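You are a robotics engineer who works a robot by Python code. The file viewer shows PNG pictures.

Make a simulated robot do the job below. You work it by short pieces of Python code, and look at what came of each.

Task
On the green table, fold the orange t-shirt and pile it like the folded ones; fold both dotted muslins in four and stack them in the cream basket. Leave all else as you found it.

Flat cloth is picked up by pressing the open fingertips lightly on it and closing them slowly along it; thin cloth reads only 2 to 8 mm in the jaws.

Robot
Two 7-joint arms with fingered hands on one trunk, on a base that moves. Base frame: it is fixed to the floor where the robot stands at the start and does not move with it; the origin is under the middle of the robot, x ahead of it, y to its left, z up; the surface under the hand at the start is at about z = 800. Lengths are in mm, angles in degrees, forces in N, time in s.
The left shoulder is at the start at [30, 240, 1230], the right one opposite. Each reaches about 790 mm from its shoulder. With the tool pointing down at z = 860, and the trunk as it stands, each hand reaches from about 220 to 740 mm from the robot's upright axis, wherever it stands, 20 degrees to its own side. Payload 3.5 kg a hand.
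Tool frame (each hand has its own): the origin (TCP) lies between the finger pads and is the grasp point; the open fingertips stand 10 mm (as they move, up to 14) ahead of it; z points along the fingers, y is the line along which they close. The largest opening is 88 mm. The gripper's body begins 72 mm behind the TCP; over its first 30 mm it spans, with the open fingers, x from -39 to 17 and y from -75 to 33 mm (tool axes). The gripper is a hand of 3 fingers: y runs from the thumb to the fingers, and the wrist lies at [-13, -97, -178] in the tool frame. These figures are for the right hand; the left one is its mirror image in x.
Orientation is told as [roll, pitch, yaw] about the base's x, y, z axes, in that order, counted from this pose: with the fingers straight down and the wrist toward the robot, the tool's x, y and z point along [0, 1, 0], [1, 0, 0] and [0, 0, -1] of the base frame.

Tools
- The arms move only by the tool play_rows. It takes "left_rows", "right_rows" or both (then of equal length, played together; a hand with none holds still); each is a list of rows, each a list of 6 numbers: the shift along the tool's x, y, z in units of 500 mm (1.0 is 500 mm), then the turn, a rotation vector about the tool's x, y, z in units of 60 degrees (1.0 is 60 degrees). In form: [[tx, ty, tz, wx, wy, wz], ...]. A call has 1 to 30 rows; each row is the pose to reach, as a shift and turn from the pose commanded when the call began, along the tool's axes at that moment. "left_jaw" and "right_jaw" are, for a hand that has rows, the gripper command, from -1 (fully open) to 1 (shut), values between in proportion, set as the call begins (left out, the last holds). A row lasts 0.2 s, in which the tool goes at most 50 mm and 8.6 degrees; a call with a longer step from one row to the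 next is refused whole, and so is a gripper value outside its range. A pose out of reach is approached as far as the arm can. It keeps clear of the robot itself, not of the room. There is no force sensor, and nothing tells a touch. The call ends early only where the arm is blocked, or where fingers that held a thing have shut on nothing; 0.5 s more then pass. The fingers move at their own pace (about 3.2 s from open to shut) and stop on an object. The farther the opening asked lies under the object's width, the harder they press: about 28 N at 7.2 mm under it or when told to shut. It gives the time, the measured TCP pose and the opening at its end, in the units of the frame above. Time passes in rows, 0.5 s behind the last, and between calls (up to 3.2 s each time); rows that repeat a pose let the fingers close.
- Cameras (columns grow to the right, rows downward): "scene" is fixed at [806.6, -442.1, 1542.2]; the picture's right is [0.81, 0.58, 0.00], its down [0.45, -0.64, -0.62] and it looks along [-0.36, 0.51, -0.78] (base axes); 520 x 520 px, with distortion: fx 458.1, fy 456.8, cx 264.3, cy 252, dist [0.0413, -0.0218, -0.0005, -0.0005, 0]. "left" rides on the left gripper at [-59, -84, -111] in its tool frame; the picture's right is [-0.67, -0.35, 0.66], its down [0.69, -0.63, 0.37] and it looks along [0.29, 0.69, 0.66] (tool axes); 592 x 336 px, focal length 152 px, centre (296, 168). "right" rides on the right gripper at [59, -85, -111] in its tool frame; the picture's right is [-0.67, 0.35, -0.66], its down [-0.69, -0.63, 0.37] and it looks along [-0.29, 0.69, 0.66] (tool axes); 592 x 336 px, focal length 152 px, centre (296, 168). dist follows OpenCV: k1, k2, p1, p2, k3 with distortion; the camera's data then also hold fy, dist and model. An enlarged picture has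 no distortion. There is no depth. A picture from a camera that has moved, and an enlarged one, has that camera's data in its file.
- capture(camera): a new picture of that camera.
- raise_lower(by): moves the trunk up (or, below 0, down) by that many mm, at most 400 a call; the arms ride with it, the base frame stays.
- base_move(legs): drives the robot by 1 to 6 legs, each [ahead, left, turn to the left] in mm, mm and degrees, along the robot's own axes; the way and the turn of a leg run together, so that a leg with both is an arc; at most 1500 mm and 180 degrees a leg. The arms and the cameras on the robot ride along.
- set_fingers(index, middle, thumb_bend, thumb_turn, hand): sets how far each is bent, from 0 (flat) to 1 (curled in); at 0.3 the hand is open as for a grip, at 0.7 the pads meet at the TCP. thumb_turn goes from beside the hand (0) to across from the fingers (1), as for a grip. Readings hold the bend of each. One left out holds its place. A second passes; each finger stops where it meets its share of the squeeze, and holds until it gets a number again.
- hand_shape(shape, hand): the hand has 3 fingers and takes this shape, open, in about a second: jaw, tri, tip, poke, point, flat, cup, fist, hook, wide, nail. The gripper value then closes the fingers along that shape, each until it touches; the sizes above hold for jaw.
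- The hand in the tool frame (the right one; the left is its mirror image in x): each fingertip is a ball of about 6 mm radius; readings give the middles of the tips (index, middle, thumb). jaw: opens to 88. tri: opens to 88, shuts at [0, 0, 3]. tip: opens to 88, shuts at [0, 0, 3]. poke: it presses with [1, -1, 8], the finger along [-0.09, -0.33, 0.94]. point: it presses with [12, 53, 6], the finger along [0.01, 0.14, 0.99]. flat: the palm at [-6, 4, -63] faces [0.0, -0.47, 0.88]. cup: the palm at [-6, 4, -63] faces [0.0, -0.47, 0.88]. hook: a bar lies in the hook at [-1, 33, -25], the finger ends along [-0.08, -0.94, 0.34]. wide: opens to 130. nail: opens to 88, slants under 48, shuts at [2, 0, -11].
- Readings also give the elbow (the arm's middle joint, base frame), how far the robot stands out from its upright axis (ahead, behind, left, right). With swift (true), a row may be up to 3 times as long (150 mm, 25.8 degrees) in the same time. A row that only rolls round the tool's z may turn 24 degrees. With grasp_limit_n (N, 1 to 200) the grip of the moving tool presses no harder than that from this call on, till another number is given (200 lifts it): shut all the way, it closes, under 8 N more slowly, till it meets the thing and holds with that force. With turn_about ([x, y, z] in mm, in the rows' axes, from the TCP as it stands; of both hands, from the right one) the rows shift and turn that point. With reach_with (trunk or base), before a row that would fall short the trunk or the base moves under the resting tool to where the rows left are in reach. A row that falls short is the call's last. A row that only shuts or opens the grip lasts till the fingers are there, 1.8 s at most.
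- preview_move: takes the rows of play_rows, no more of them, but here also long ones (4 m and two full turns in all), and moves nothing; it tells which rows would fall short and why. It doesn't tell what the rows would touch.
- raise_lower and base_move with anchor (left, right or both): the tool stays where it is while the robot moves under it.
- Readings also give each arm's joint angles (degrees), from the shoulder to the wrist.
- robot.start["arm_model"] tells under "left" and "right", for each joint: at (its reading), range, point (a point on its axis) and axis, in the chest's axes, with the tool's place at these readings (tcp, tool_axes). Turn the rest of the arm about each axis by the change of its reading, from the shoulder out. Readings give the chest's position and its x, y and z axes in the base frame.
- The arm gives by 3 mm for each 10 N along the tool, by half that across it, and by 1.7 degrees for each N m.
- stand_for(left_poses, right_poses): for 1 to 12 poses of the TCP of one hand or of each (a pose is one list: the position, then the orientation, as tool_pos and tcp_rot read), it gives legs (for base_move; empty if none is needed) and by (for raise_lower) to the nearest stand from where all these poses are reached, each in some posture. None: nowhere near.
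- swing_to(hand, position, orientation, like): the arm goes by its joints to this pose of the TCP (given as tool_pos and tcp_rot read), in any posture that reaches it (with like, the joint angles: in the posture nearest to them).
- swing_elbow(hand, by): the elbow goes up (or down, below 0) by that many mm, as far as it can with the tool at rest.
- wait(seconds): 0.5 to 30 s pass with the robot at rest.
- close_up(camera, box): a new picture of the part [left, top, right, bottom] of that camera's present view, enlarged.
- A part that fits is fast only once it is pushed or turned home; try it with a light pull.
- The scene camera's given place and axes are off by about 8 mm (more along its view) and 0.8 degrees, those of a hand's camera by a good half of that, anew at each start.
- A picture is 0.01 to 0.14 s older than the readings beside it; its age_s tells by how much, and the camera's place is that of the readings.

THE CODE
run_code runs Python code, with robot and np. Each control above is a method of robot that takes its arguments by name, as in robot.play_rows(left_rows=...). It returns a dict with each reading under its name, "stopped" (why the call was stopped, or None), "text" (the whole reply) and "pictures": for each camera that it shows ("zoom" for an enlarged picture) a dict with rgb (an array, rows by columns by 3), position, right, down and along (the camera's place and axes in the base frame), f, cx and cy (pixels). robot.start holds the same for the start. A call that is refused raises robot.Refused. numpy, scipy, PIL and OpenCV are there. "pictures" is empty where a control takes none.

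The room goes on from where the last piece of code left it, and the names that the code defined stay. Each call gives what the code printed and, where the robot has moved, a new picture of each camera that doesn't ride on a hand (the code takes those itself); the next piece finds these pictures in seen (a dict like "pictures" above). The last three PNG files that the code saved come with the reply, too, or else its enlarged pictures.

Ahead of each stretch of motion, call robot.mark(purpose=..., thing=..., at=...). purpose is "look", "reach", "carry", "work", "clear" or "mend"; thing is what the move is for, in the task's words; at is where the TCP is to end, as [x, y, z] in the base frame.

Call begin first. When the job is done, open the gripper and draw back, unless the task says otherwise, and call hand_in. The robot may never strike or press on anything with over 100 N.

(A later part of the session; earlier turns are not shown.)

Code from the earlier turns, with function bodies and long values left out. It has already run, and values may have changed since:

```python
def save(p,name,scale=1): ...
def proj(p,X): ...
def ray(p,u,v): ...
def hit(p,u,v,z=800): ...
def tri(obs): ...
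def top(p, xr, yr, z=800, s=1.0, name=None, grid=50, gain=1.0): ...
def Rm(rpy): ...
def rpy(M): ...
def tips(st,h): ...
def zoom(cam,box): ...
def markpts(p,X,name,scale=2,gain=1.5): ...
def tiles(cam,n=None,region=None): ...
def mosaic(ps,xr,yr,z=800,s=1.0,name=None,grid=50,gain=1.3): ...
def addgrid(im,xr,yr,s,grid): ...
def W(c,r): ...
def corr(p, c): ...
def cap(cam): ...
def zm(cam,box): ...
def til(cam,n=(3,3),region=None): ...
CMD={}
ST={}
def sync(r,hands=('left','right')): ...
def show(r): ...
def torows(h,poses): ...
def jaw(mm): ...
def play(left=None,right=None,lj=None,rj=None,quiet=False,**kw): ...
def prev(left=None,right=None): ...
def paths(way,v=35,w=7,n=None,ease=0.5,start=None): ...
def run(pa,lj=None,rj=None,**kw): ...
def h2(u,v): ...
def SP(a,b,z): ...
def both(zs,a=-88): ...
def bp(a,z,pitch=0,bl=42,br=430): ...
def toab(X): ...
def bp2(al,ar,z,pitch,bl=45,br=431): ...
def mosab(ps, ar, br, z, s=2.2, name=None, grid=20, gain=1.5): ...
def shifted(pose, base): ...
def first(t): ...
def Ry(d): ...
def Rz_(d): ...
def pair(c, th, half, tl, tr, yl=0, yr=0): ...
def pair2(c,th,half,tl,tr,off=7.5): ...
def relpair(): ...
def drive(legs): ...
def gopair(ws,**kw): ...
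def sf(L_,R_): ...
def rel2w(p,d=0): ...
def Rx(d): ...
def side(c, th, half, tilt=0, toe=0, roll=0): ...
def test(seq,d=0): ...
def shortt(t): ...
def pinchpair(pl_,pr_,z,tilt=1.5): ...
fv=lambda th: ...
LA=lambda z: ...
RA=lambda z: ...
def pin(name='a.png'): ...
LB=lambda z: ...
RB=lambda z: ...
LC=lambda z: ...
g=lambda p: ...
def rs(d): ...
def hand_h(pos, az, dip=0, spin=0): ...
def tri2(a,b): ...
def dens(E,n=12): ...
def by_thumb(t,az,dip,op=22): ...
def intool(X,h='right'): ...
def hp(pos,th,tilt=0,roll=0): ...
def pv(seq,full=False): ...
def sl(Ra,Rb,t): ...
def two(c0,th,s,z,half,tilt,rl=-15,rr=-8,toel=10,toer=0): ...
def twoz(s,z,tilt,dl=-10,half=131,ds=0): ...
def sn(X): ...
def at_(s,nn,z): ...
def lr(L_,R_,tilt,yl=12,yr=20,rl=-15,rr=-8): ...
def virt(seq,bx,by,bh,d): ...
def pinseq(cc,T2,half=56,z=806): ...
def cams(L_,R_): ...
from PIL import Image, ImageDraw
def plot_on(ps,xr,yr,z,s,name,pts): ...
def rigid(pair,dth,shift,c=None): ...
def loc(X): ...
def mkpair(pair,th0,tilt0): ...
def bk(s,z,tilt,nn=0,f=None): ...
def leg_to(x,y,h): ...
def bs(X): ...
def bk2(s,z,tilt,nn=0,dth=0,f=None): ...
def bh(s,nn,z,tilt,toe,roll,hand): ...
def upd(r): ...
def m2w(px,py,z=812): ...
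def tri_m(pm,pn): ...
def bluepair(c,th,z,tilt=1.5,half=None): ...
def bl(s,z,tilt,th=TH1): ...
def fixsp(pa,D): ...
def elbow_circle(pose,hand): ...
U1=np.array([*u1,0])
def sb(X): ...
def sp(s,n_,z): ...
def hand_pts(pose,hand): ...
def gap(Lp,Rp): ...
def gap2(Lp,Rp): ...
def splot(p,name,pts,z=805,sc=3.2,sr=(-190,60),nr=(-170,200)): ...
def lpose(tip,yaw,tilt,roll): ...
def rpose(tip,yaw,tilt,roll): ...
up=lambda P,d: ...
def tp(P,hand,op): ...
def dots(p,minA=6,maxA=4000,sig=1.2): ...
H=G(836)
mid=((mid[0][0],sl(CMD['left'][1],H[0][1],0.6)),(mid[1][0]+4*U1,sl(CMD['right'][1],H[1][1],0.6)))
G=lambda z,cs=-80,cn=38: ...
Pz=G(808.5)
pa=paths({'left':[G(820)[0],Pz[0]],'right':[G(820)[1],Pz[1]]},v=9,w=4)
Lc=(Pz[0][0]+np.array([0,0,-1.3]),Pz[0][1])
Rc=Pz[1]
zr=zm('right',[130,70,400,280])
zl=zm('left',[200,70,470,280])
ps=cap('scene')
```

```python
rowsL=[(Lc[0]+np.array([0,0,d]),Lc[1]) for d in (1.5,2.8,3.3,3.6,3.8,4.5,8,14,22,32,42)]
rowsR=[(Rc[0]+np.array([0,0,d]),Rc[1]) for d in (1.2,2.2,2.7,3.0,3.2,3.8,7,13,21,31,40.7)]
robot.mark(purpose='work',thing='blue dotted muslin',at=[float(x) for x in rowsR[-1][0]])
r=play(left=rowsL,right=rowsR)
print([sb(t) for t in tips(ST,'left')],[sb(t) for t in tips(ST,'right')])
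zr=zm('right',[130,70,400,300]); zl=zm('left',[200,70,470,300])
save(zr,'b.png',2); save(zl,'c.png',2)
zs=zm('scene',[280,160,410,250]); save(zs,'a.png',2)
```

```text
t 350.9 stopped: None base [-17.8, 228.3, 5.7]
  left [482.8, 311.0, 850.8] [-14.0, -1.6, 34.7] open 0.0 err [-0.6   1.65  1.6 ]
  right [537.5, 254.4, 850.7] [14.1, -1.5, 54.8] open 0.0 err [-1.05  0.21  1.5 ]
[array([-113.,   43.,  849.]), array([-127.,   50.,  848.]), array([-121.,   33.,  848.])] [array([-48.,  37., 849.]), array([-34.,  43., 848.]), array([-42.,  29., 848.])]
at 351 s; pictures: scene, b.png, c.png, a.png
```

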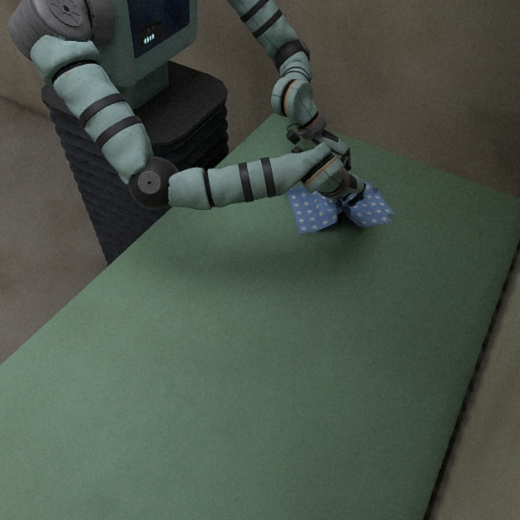

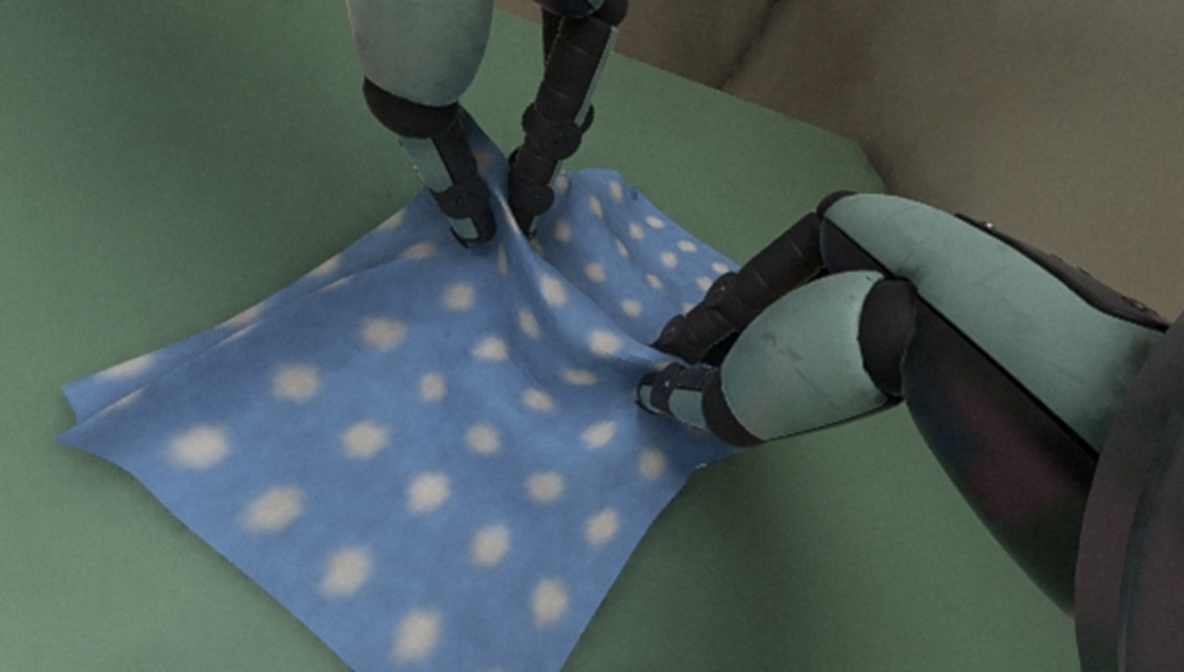

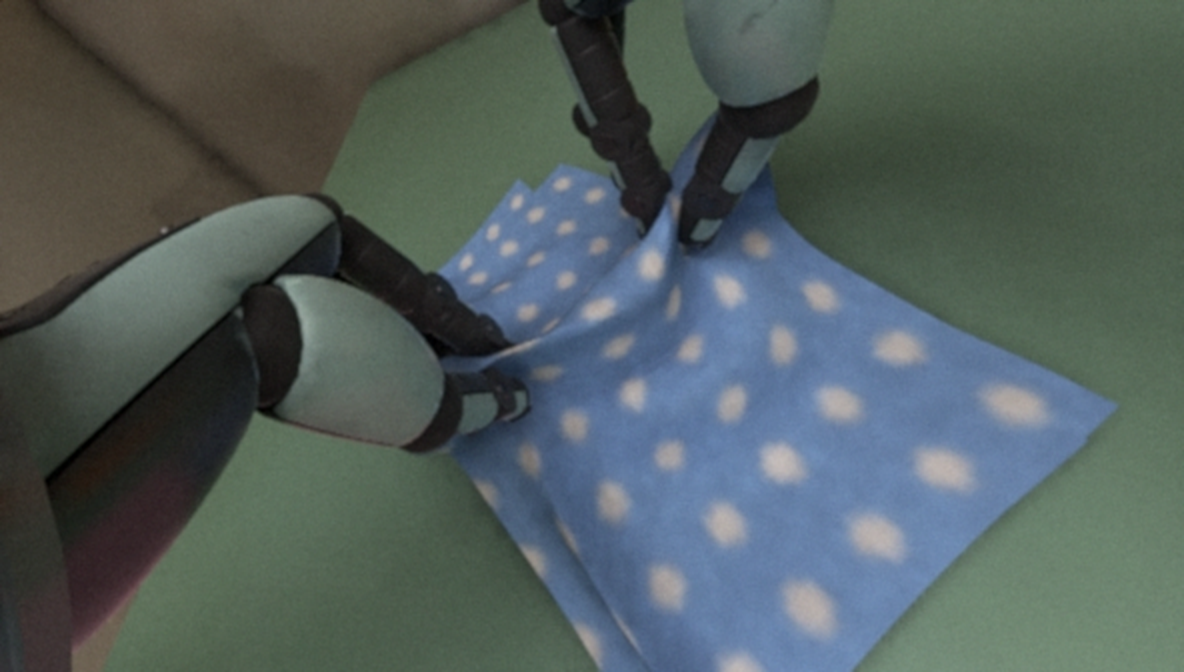

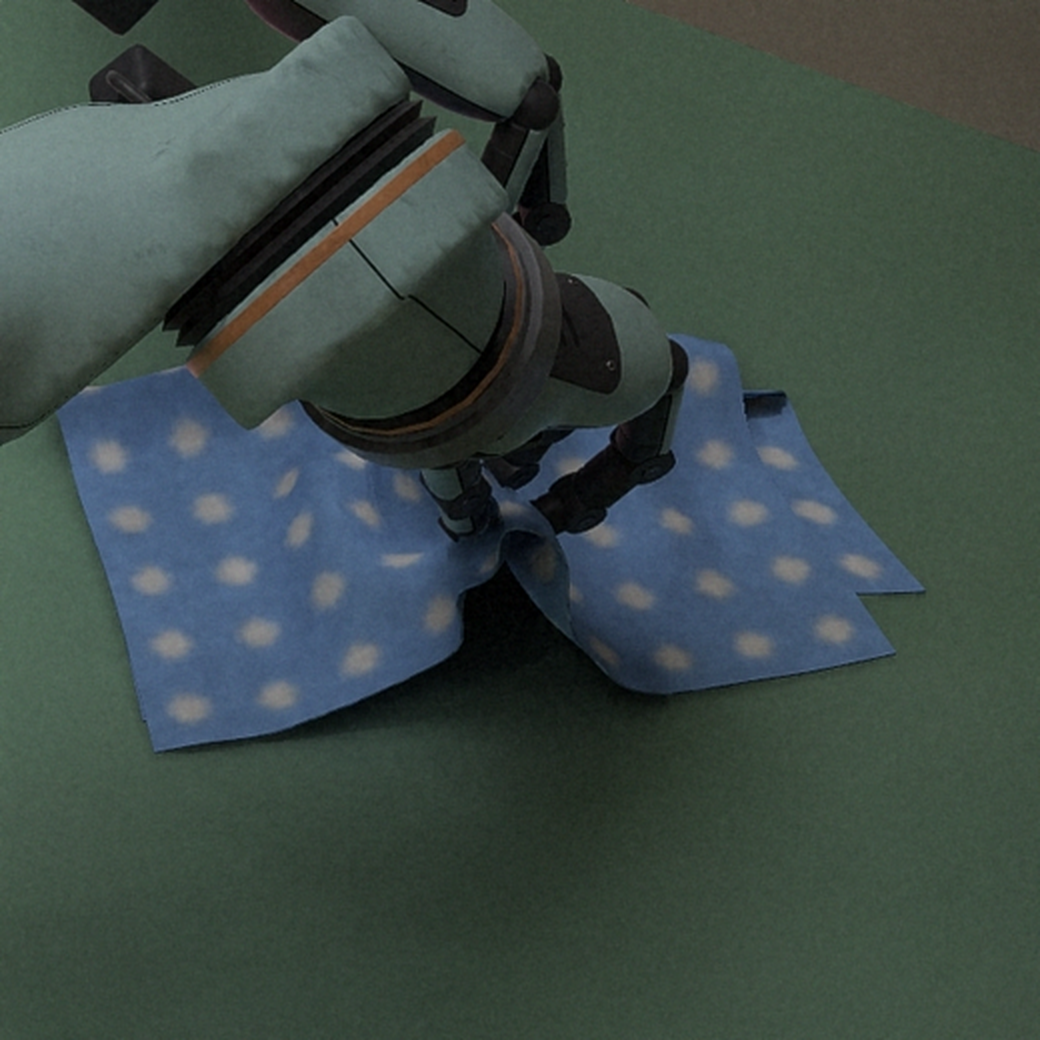

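```python
PK,rel=mkpair((CMD['left'],CMD['right']),45,1.5)
c0=(CMD['left'][0]+CMD['right'][0])/2; print(c0)
W=[PK((c0[0]+3,c0[1]+1,905),43,2),PK((522,284,955),34,7),PK((538,285,1005),19,16),PK((549,285,1045),5.7,25)]
pa=paths({'left':[w[0] for w in W],'right':[w[1] for w in W]},v=16,w=3.5)
D=np.linalg.norm(CMD['left'][0]-CMD['right'][0]); pa=fixsp(pa,D)
t=prev(**pa); print(len(pa['left']),t[:200],min(int(gap(p,q)) for p,q in zip(pa['left'],pa['right'])))
if t.startswith('every row'):
    robot.mark(purpose='work',thing='blue dotted muslin',at=[float(x) for x in W[-1][1][0]])
    r=run(pa)
    pl=cap('left');pr=cap('right')
    save(pl,'b.png',2); save(pr,'c.png',2)
    zs=zm('scene',[290,90,440,240]); save(zs,'a.png',2)
    print(ST['left_elbow'],ST['right_elbow'],ST['chest position'])
```

```text
[510.98 281.77 849.2 ]
20 every row is in reach
left fingertips at the last pose, as now bent (base frame): [[549.0, 318.0, 1046.0], [553.0, 333.0, 1048.0], [538.0, 324.0, 1041.0]]
right fingertips at the last pose, as now ben 9
t 355.4 stopped: None base [-17.8, 228.3, 5.7]
  left [544.8, 324.9, 1047.3] [-9.7, -24.6, -5.4] open 0.0 err [-0.33  1.09  2.3 ]
  right [551.9, 247.1, 1046.5] [9.8, -24.6, 16.7] open 0.0 err [-0.97  0.91  1.5 ]
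[256.0, 616.0, 1063.0] [307.0, -62.0, 1012.0] [-9.7, 230.4, 1181.4]
at 356 s; pictures: scene, b.png, c.png, a.png
```

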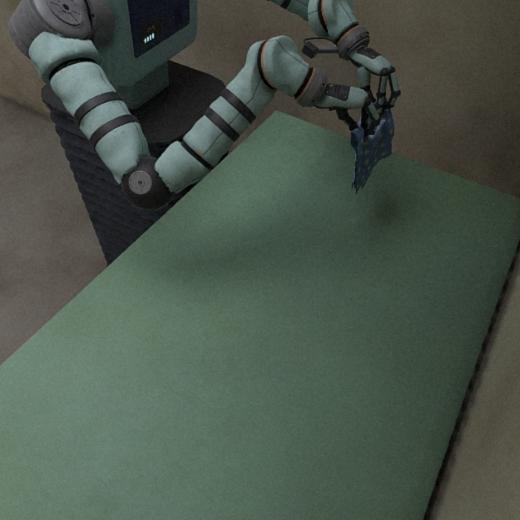

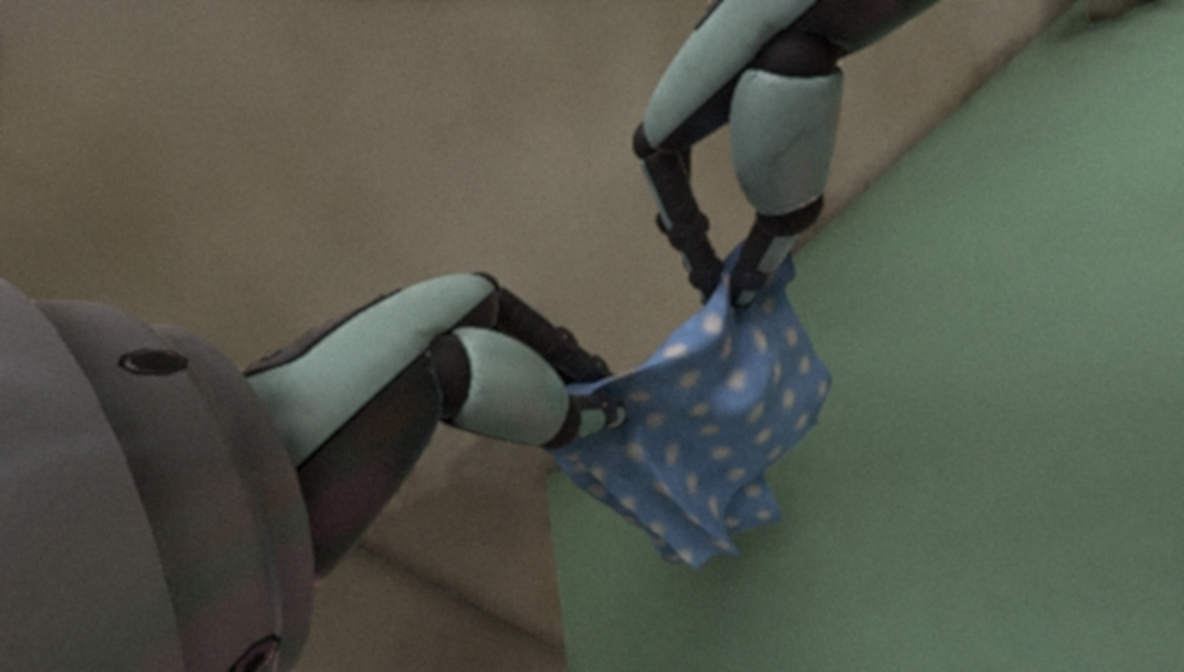

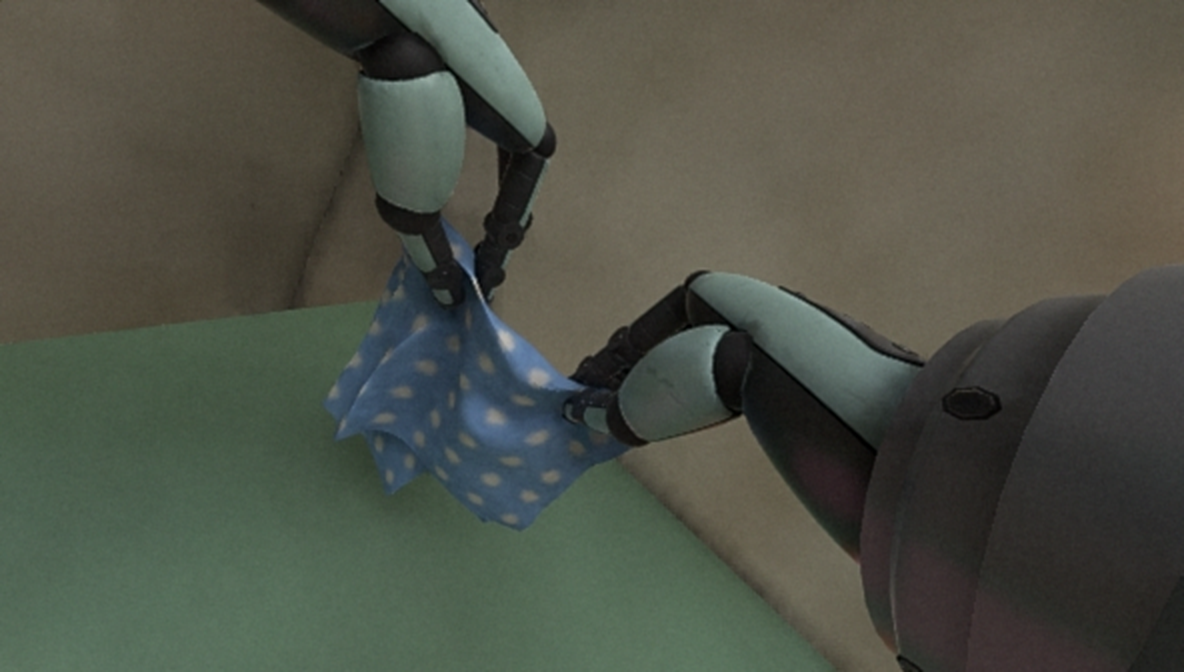

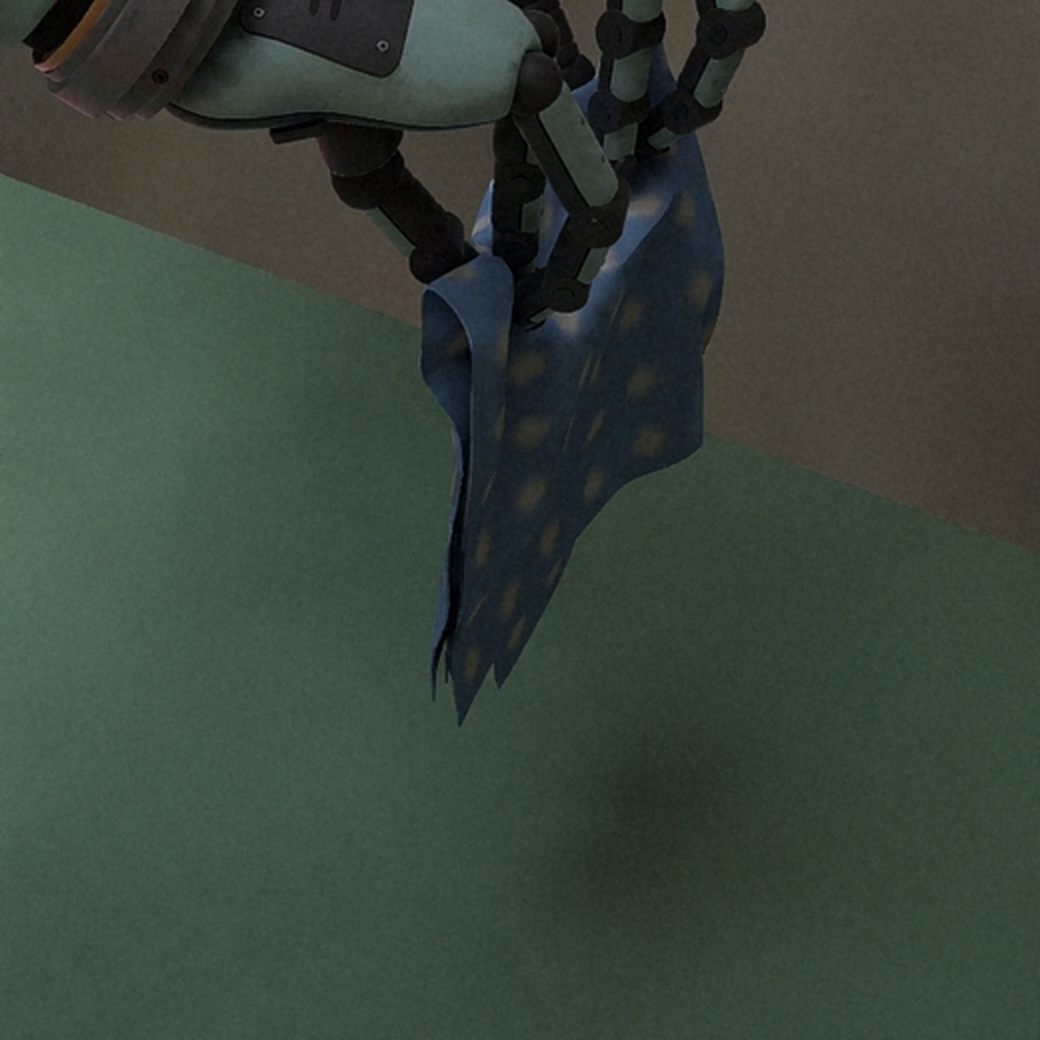

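```python
zl=zm('left',[265,110,425,290]); zr=zm('right',[155,100,325,275])
save(zl,'b.png',2); save(zr,'c.png',2); print(zl['rgb'].shape,zr['rgb'].shape)
```

```text
(336, 592, 3) (336, 592, 3)
at 356 s; pictures: b.png, c.png
```

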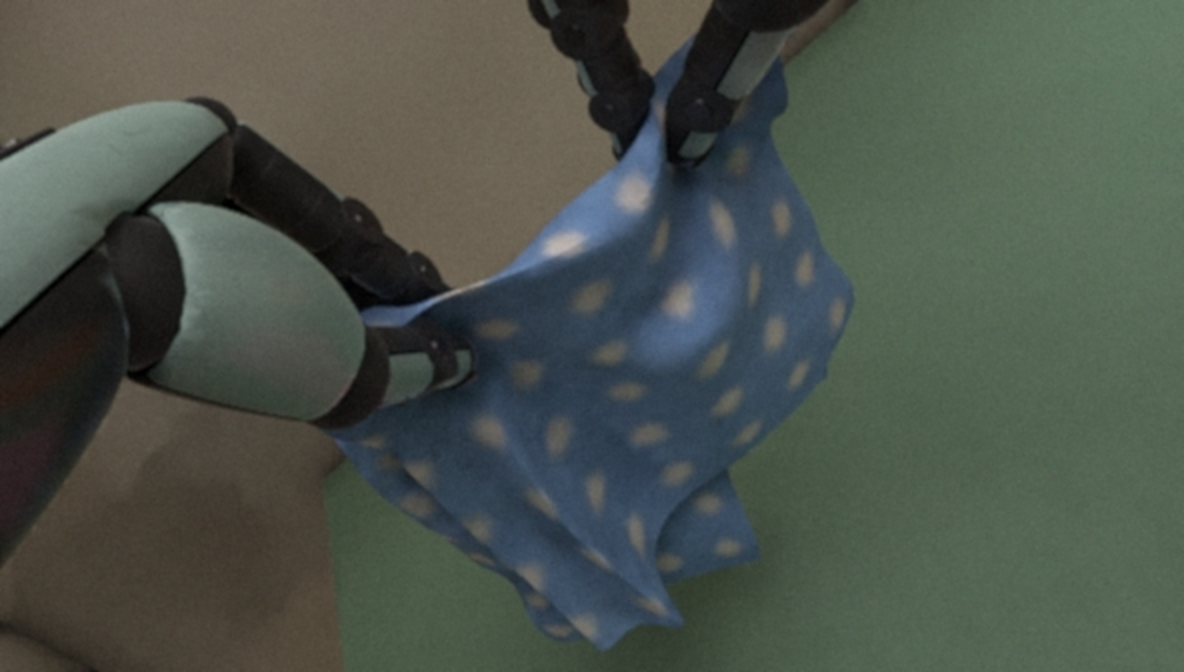

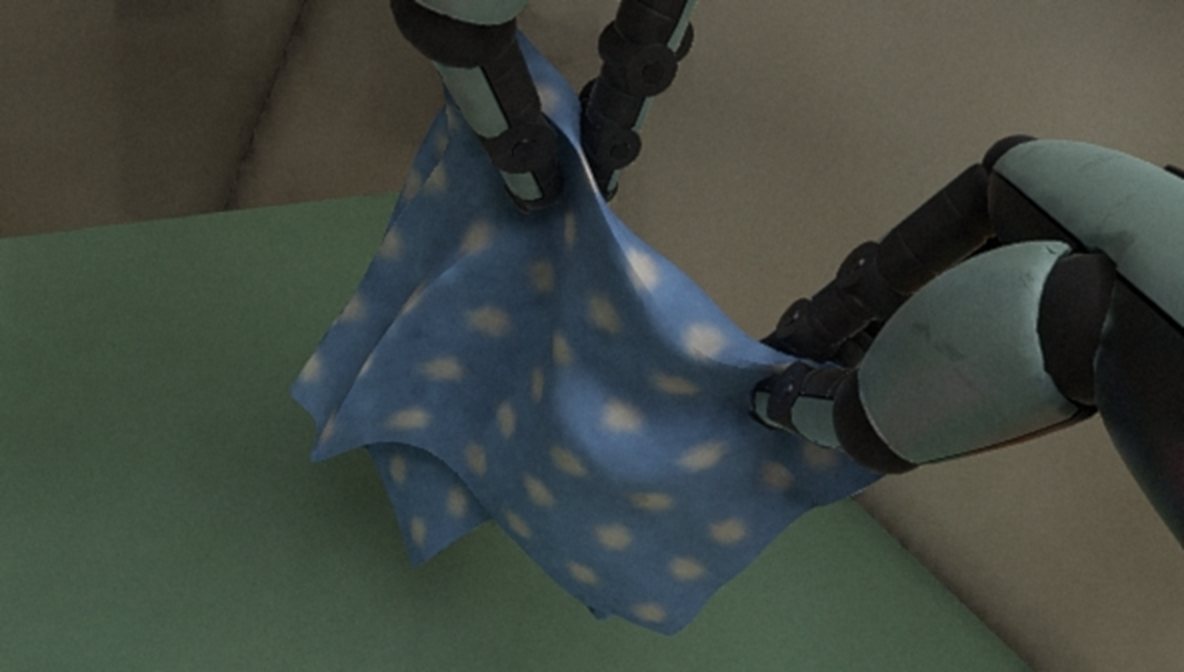

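```python
cc=(np.array(ST['left_tool_pos'])+np.array(ST['right_tool_pos']))/2
Zb=Rz_(5.7)
PT={'A':((853,295),(672,635)),'B':((827,378),(598,620)),'C':((683,626),(313,462)),'D':((603,650),(291,392)),'E':((758,560),(417,567)),'Edot':((727,548),(418,530)),'Edot2':((708,504),(458,502)),'Edot3':((670,564),(398,467))}
XX={}
for k,(a,b) in PT.items():
    X,e=tri([(zl,*h2(*a)),(zr,*h2(*b))]); XX[k]=X
    print(k,np.round(Zb.T@(X-cc)),np.round(e,1),np.round(proj(zs,X)[0]*2))
for nm,uv in {'s1':(433,700),'s2':(446,685),'s3':(460,727),'s4':(497,688),'s5':(702,445)}.items():
    print(nm,[np.round(Zb.T@(hit(zs,*h2(*uv),z)-cc)) for z in (900,915,930)])
```

```text
A [   8.  -71. -105.] [0. 0.] [420. 661.]
B [  16.  -53. -136.] [0.9 0.9] [454. 714.]
C [ -21.   43. -115.] [0.9 0.9] [473. 437.]
D [ -10.   67. -117.] [0.9 0.9] [536. 413.]
E [  14.   10. -180.] [1.4 1.4] [502. 699.]
Edot [   9.   17. -156.] [0.8 0.8] [510. 623.]
Edot2 [  10.   11. -133.] [1. 1.] [521. 576.]
Edot3 [   9.   35. -139.] [1.4 1.4] [542. 547.]
s1 [array([   5.,  -38., -147.]), array([   9.,  -54., -132.]), array([  13.,  -71., -117.])]
s2 [array([   6.,  -30., -147.]), array([  10.,  -47., -132.]), array([  14.,  -63., -117.])]
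s3 [array([  16.,  -45., -147.]), array([  20.,  -61., -132.]), array([  24.,  -77., -117.])]
s4 [array([  19.,  -23., -147.]), array([  23.,  -40., -132.]), array([  27.,  -57., -117.])]
s5 [array([  33.,  119., -147.]), array([  36.,   99., -132.]), array([  40.,   79., -117.])]
at 356 s; pictures: none, as the robot has not moved
```

```python
zs2=zm('scene',[330,120,410,200]); 
im=Image.fromarray(np.clip((zs2['rgb']/255.)**0.6*255*1.1,0,255).astype(np.uint8)).resize((1040,1040),Image.LANCZOS); im.save('a.png')
zl2=zm('left',[320,195,430,295]); zr2=zm('right',[160,190,290,275])
for z_,nm in((zl2,'b.png'),(zr2,'c.png')):
    Image.fromarray(np.clip((z_['rgb']/255.)**0.75*255*1.1,0,255).astype(np.uint8)).resize((1184,672),Image.LANCZOS).save(nm)
```

```text
at 356 s; pictures: a.png, b.png, c.png
```

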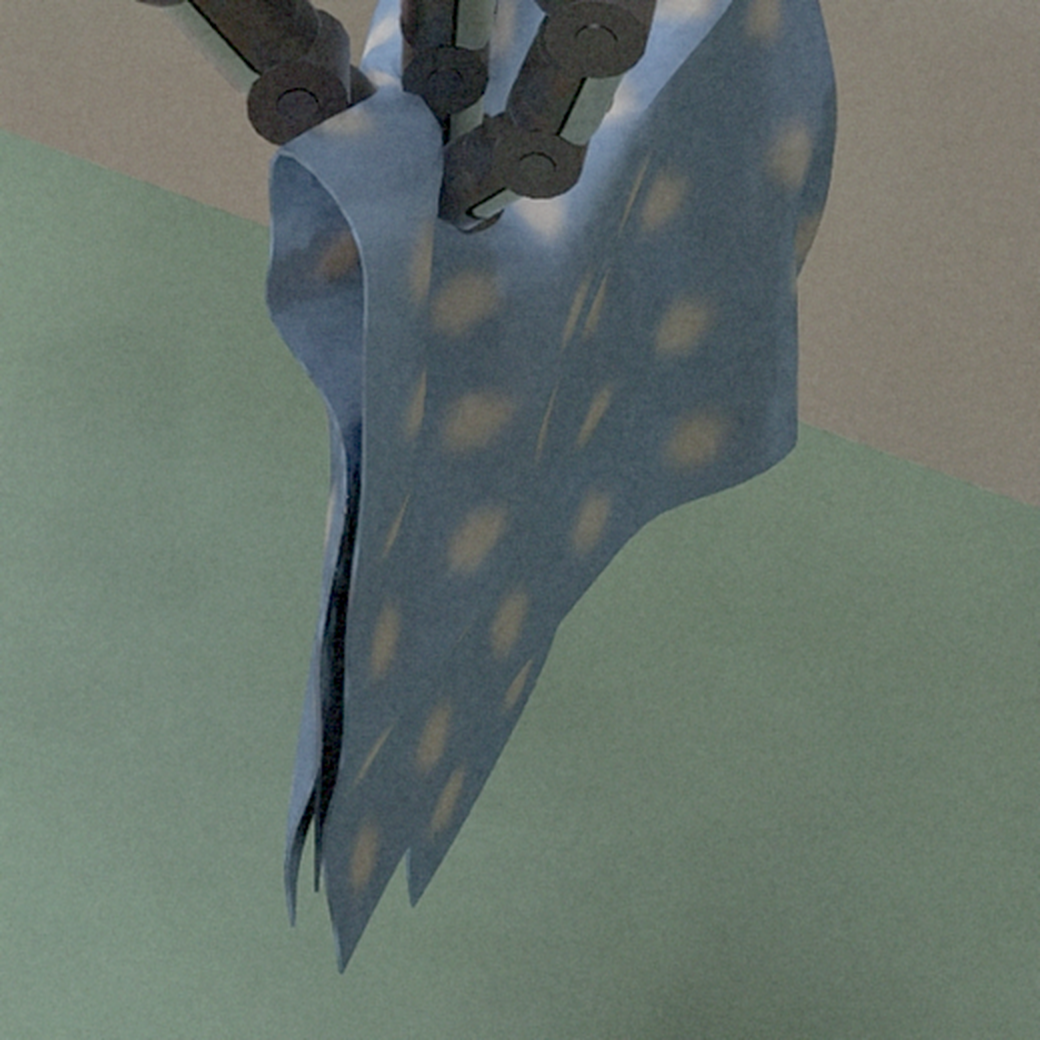

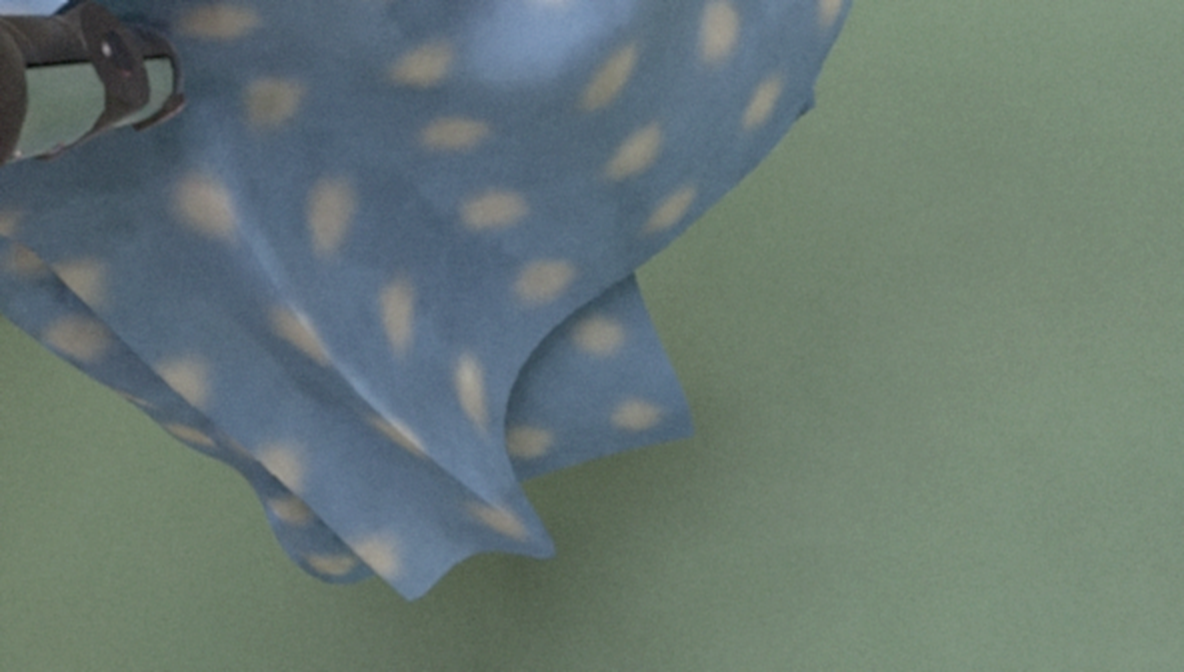

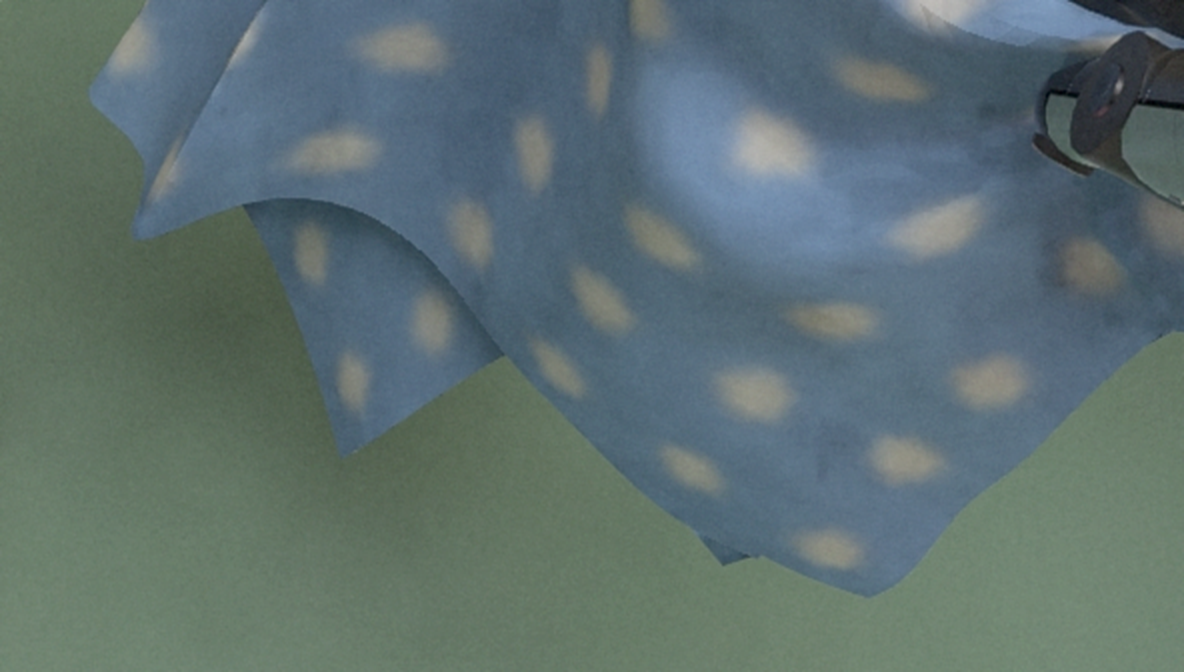

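```python
PT={'E':[(zl2,694,435),(zr2,343,458),(zs2,414,907)],
 'thumbOuter':[(zr2,872,598),(zs2,292,926)],
 'thumbInner':[(zr2,762,560),(zs2,317,892)],
 'fingOuter':[(zr2,723,566),(zl2,815,106),(zs2,343,973)],
 'C':[(zl2,553,555),(zr2,135,240)],'D':[(zl2,412,601),(zr2,90,97)],
 'fingFold':[(zl2,340,583),(zs2,797,445)],
 'Edot':[(zl2,636,415),(zr2,353,381)],'Edot2':[(zl2,598,335),(zr2,433,323)],'Edot3':[(zl2,530,441),(zr2,311,254)],
 }
for k,o in PT.items():
    X,e=tri([(p,*h2(u,v)) for p,u,v in o]); XX[k]=X
    print(k,np.round(Zb.T@(X-cc)),np.round(e,1))
print('tips',[np.round(Zb.T@(t-cc)) for t in tips(ST,'left')],[np.round(Zb.T@(t-cc)) for t in tips(ST,'right')])
```

```text
E [  12.   10. -178.] [1.3 1.  0.3]
thumbOuter [  14.  -74. -115.] [0.1 0.1]
thumbInner [  12.  -56. -123.] [0. 0.]
fingOuter [  18.  -54. -139.] [0.6 1.3 0.7]
C [ -21.   43. -116.] [0.8 0.8]
D [ -10.   67. -118.] [1. 1.]
fingFold [  27.   92. -140.] [13.9 13.9]
Edot [   9.   16. -156.] [1. 1.]
Edot2 [  11.   11. -134.] [0.8 0.8]
Edot3 [  11.   35. -142.] [1. 1.]
tips [array([ 3., 31., -0.]), array([ 9., 46.,  1.]), array([-6., 39., -6.])] [array([  0., -33.,  -2.]), array([  8., -46.,  -0.]), array([ -6., -40.,  -5.])]
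at 356 s; pictures: none, as the robot has not moved
```

```python
def PKr(cn,th,tilt,phi=0):
    Qn=Rz_(th)@Rx(phi)@Ry(-tilt)
    return tuple((np.array(cn,float)+Qn@p,Qn@R) for p,R in rel)
W=[PKr((549,285,1045),5.7,25,22)]
pa=paths({'left':[w[0] for w in W],'right':[w[1] for w in W]},v=16,w=4)
pa=fixsp(pa,D)
t=prev(**pa); print(len(pa['left']),t[:100],min(int(gap(p,q)) for p,q in zip(pa['left'],pa['right'])))
def g3(z_,nm,gam=0.7,size=None):
    Image.fromarray(np.clip((z_['rgb']/255.)**gam*255*1.1,0,255).astype(np.uint8)).resize(size or (z_['rgb'].shape[1]*2,z_['rgb'].shape[0]*2),Image.LANCZOS).save(nm)
if t.startswith('every row'):
    robot.mark(purpose='mend',thing='blue dotted muslin',at=[float(x) for x in W[-1][1][0]])
    r=run(pa)
    zl=zm('left',[265,110,445,290]); zr=zm('right',[155,110,335,290]); zs=zm('scene',[315,100,425,210])
    g3(zs,'a.png',0.6);g3(zl,'b.png');g3(zr,'c.png')
    print(ST['left_elbow'],ST['right_elbow'])
```

```text
7 every row is in reach
left fingertips at the last pose, as now bent (base frame): [[549.0, 316.0, 10 9
t 358.0 stopped: None base [-17.8, 228.3, 5.7]
  left [545.5, 321.9, 1061.7] [13.4, -18.8, -14.0] open 0.0 err [0.09 0.92 2.09]
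  right [552.0, 249.6, 1031.5] [33.8, -27.0, 6.3] open 0.0 err [-0.59  0.58  1.11]
[291.0, 581.0, 1101.0] [268.0, -79.0, 972.0]
at 359 s; pictures: scene, a.png, b.png, c.png
```

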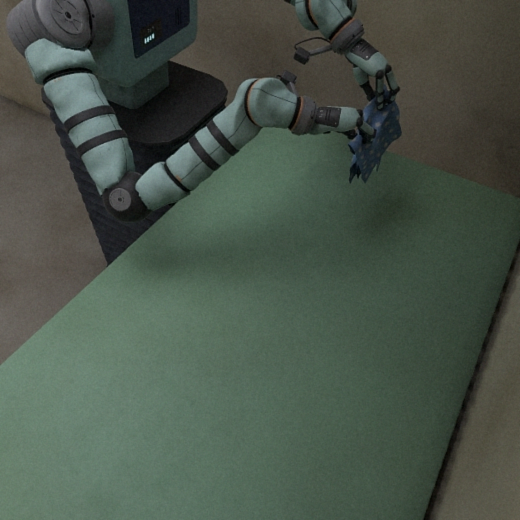

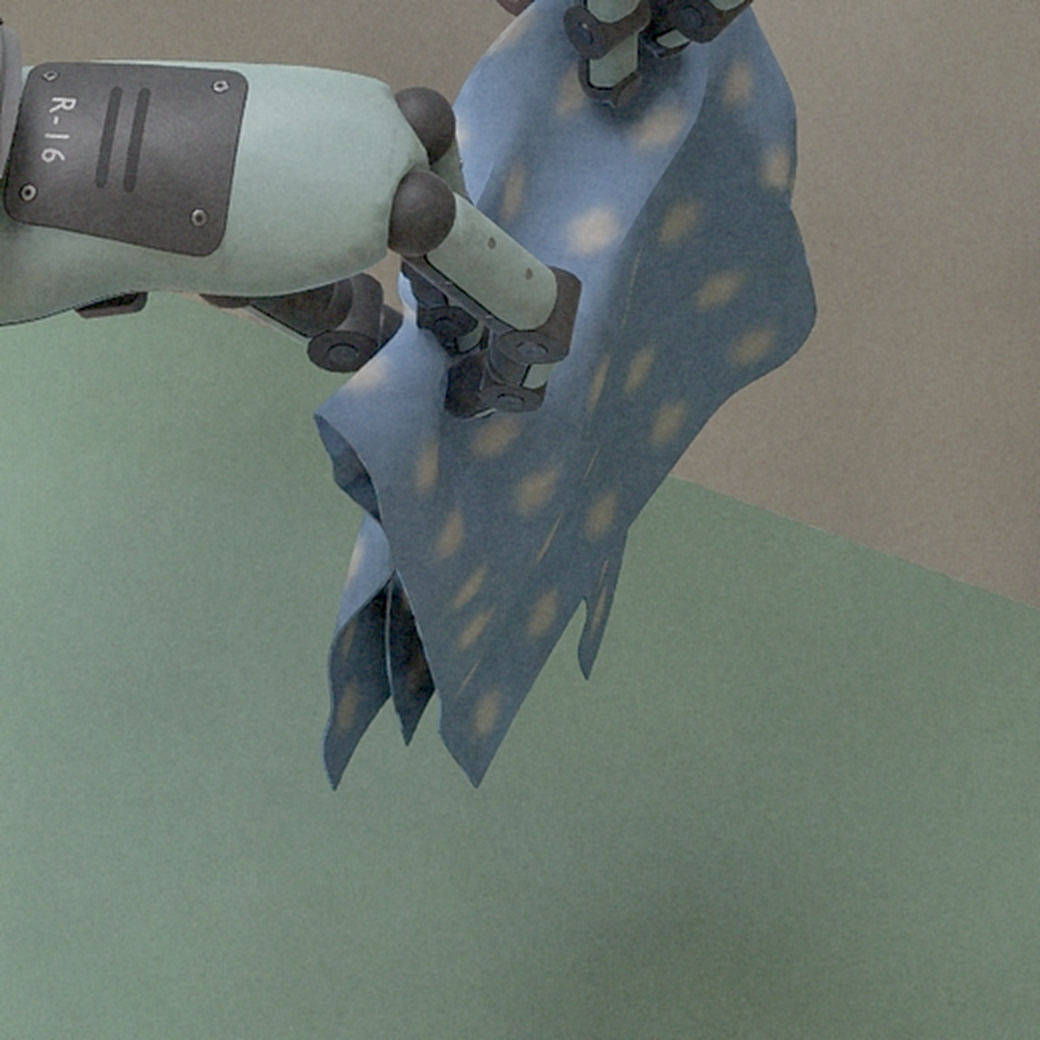

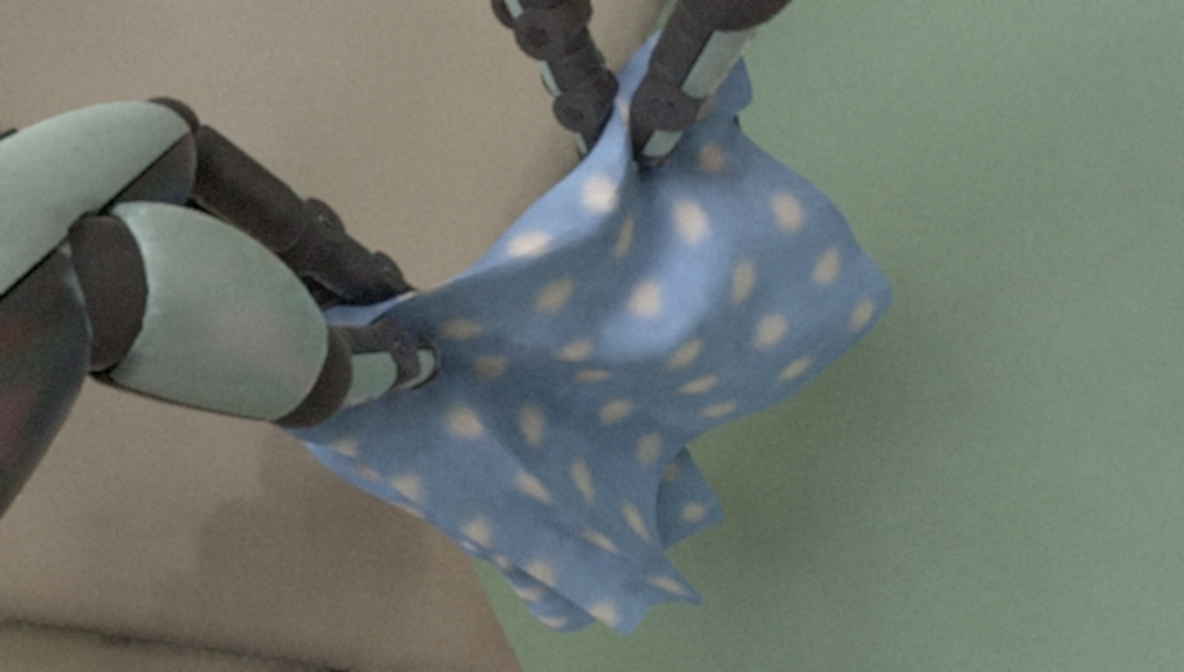

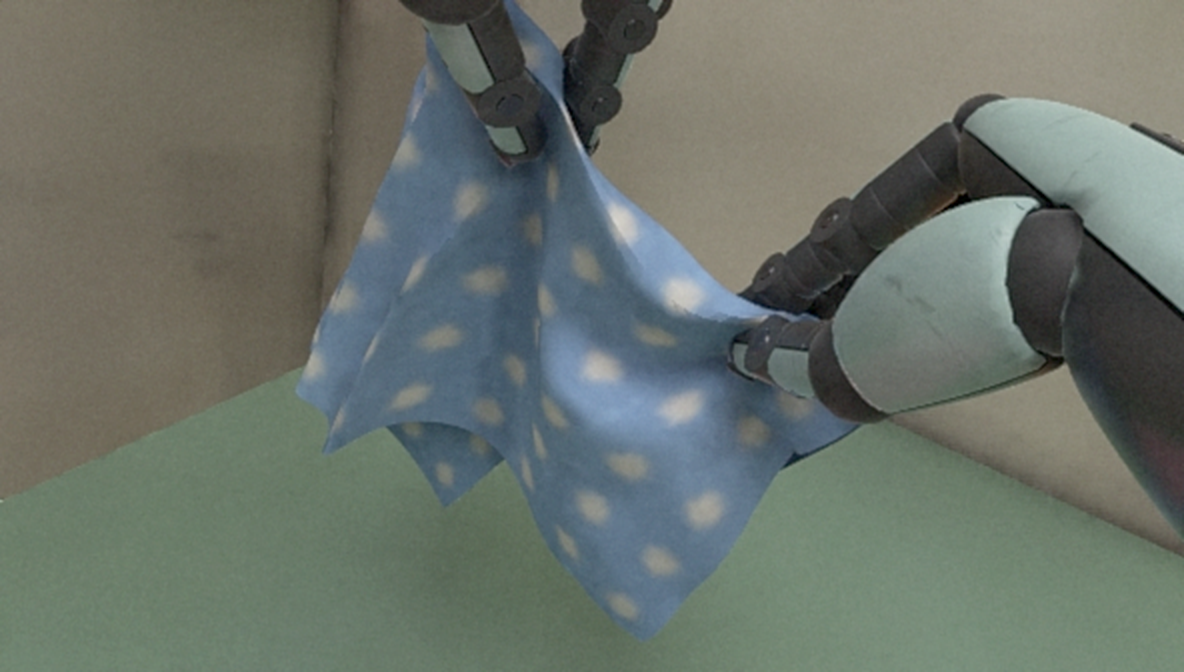

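```python
cc=(np.array(ST['left_tool_pos'])+np.array(ST['right_tool_pos']))/2
Zr=Rz_(5.7)@Rx(22)
PT={'E':[(zl,722,522),(zr,448,507),(zs,587,680)],
 'thumbOuter':[(zr,645,640),(zs,334,790)],
 'C':[(zl,702,602),(zr,324,455)],'D':[(zl,628,635),(zr,297,392)],
 }
for k,o in PT.items():
    X,e=tri([(p,*h2(u,v)) for p,u,v in o]); XX[k]=X
    print(k,np.round(Zr.T@(X-cc)),np.round(Zb.T@(X-cc)),np.round(e,1))
for phi in (30,38,45,52,60):
  for tilt in (15,25):
    P_=PKr((549,285,1045),5.7,tilt,phi)
    print(phi,tilt,pv([PKr((549,285,1045),5.7,(25+tilt)/2,(22+phi)/2),P_]))
```

```text
E [  23.   -1. -175.] [  23.   65. -162.] [2.8 2.8 0. ]
thumbOuter [  -4.  -81. -110.] [  -4.  -34. -133.] [0.5 0.5]
C [ -28.   27. -111.] [-28.  66. -92.] [1.1 1.1]
D [ -19.   49. -115.] [-19.  89. -89.] [1.3 1.3]
30 15 OK
30 25 OK
38 15 OK
38 25 OK
45 15 OK
45 25 OK
52 15 OK
52 25 OK
60 15 OK
60 25 OK
at 359 s; pictures: scene
```

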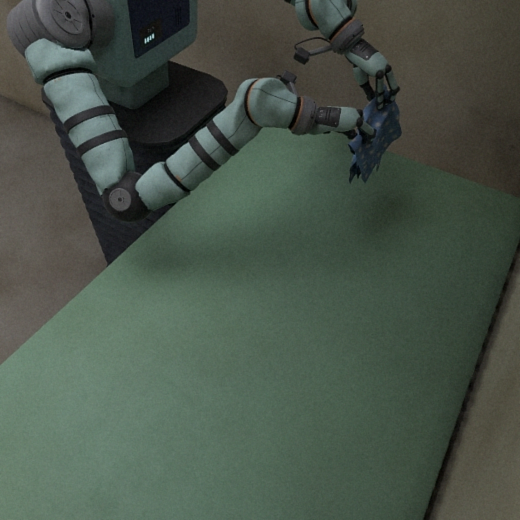

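```python
for tilt in (0,5,10):
    print(tilt,pv([PKr((549,285,1040),5.7,(25+tilt)/2,33),PKr((549,285,1035),5.7,tilt,45)]))
W=[PKr((549,285,1035),5.7,6,45)]
pa=paths({'left':[w[0] for w in W],'right':[w[1] for w in W]},v=16,w=4)
pa=fixsp(pa,D)
t=prev(**pa); print(len(pa['left']),t[:100],min(int(gap(p,q)) for p,q in zip(pa['left'],pa['right'])))
if t.startswith('every row'):
    robot.mark(purpose='mend',thing='blue dotted muslin',at=[float(x) for x in W[-1][1][0]])
    r=run(pa)
    zl=zm('left',[265,90,465,290]); zr=zm('right',[155,110,355,310]); zs=zm('scene',[315,100,425,210])
    g3(zs,'a.png',0.6);g3(zl,'b.png');g3(zr,'c.png')
    print(ST['left_elbow'],ST['right_elbow'])
```

```text
0 OK
5 OK
10 OK
9 every row is in reach
left fingertips at the last pose, as now bent (base frame): [[549.0, 310.0, 10 9
t 361.0 stopped: None base [-17.8, 228.3, 5.7]
  left [546.8, 312.5, 1064.2] [31.2, 2.9, -5.7] open 0.0 err [0.54 0.06 1.62]
  right [551.0, 256.9, 1009.1] [58.7, -11.3, 8.6] open 0.0 err [-0.74 -0.66  1.68]
[324.0, 489.0, 1153.0] [263.0, -101.0, 977.0]
at 361 s; pictures: scene, a.png, b.png, c.png
```

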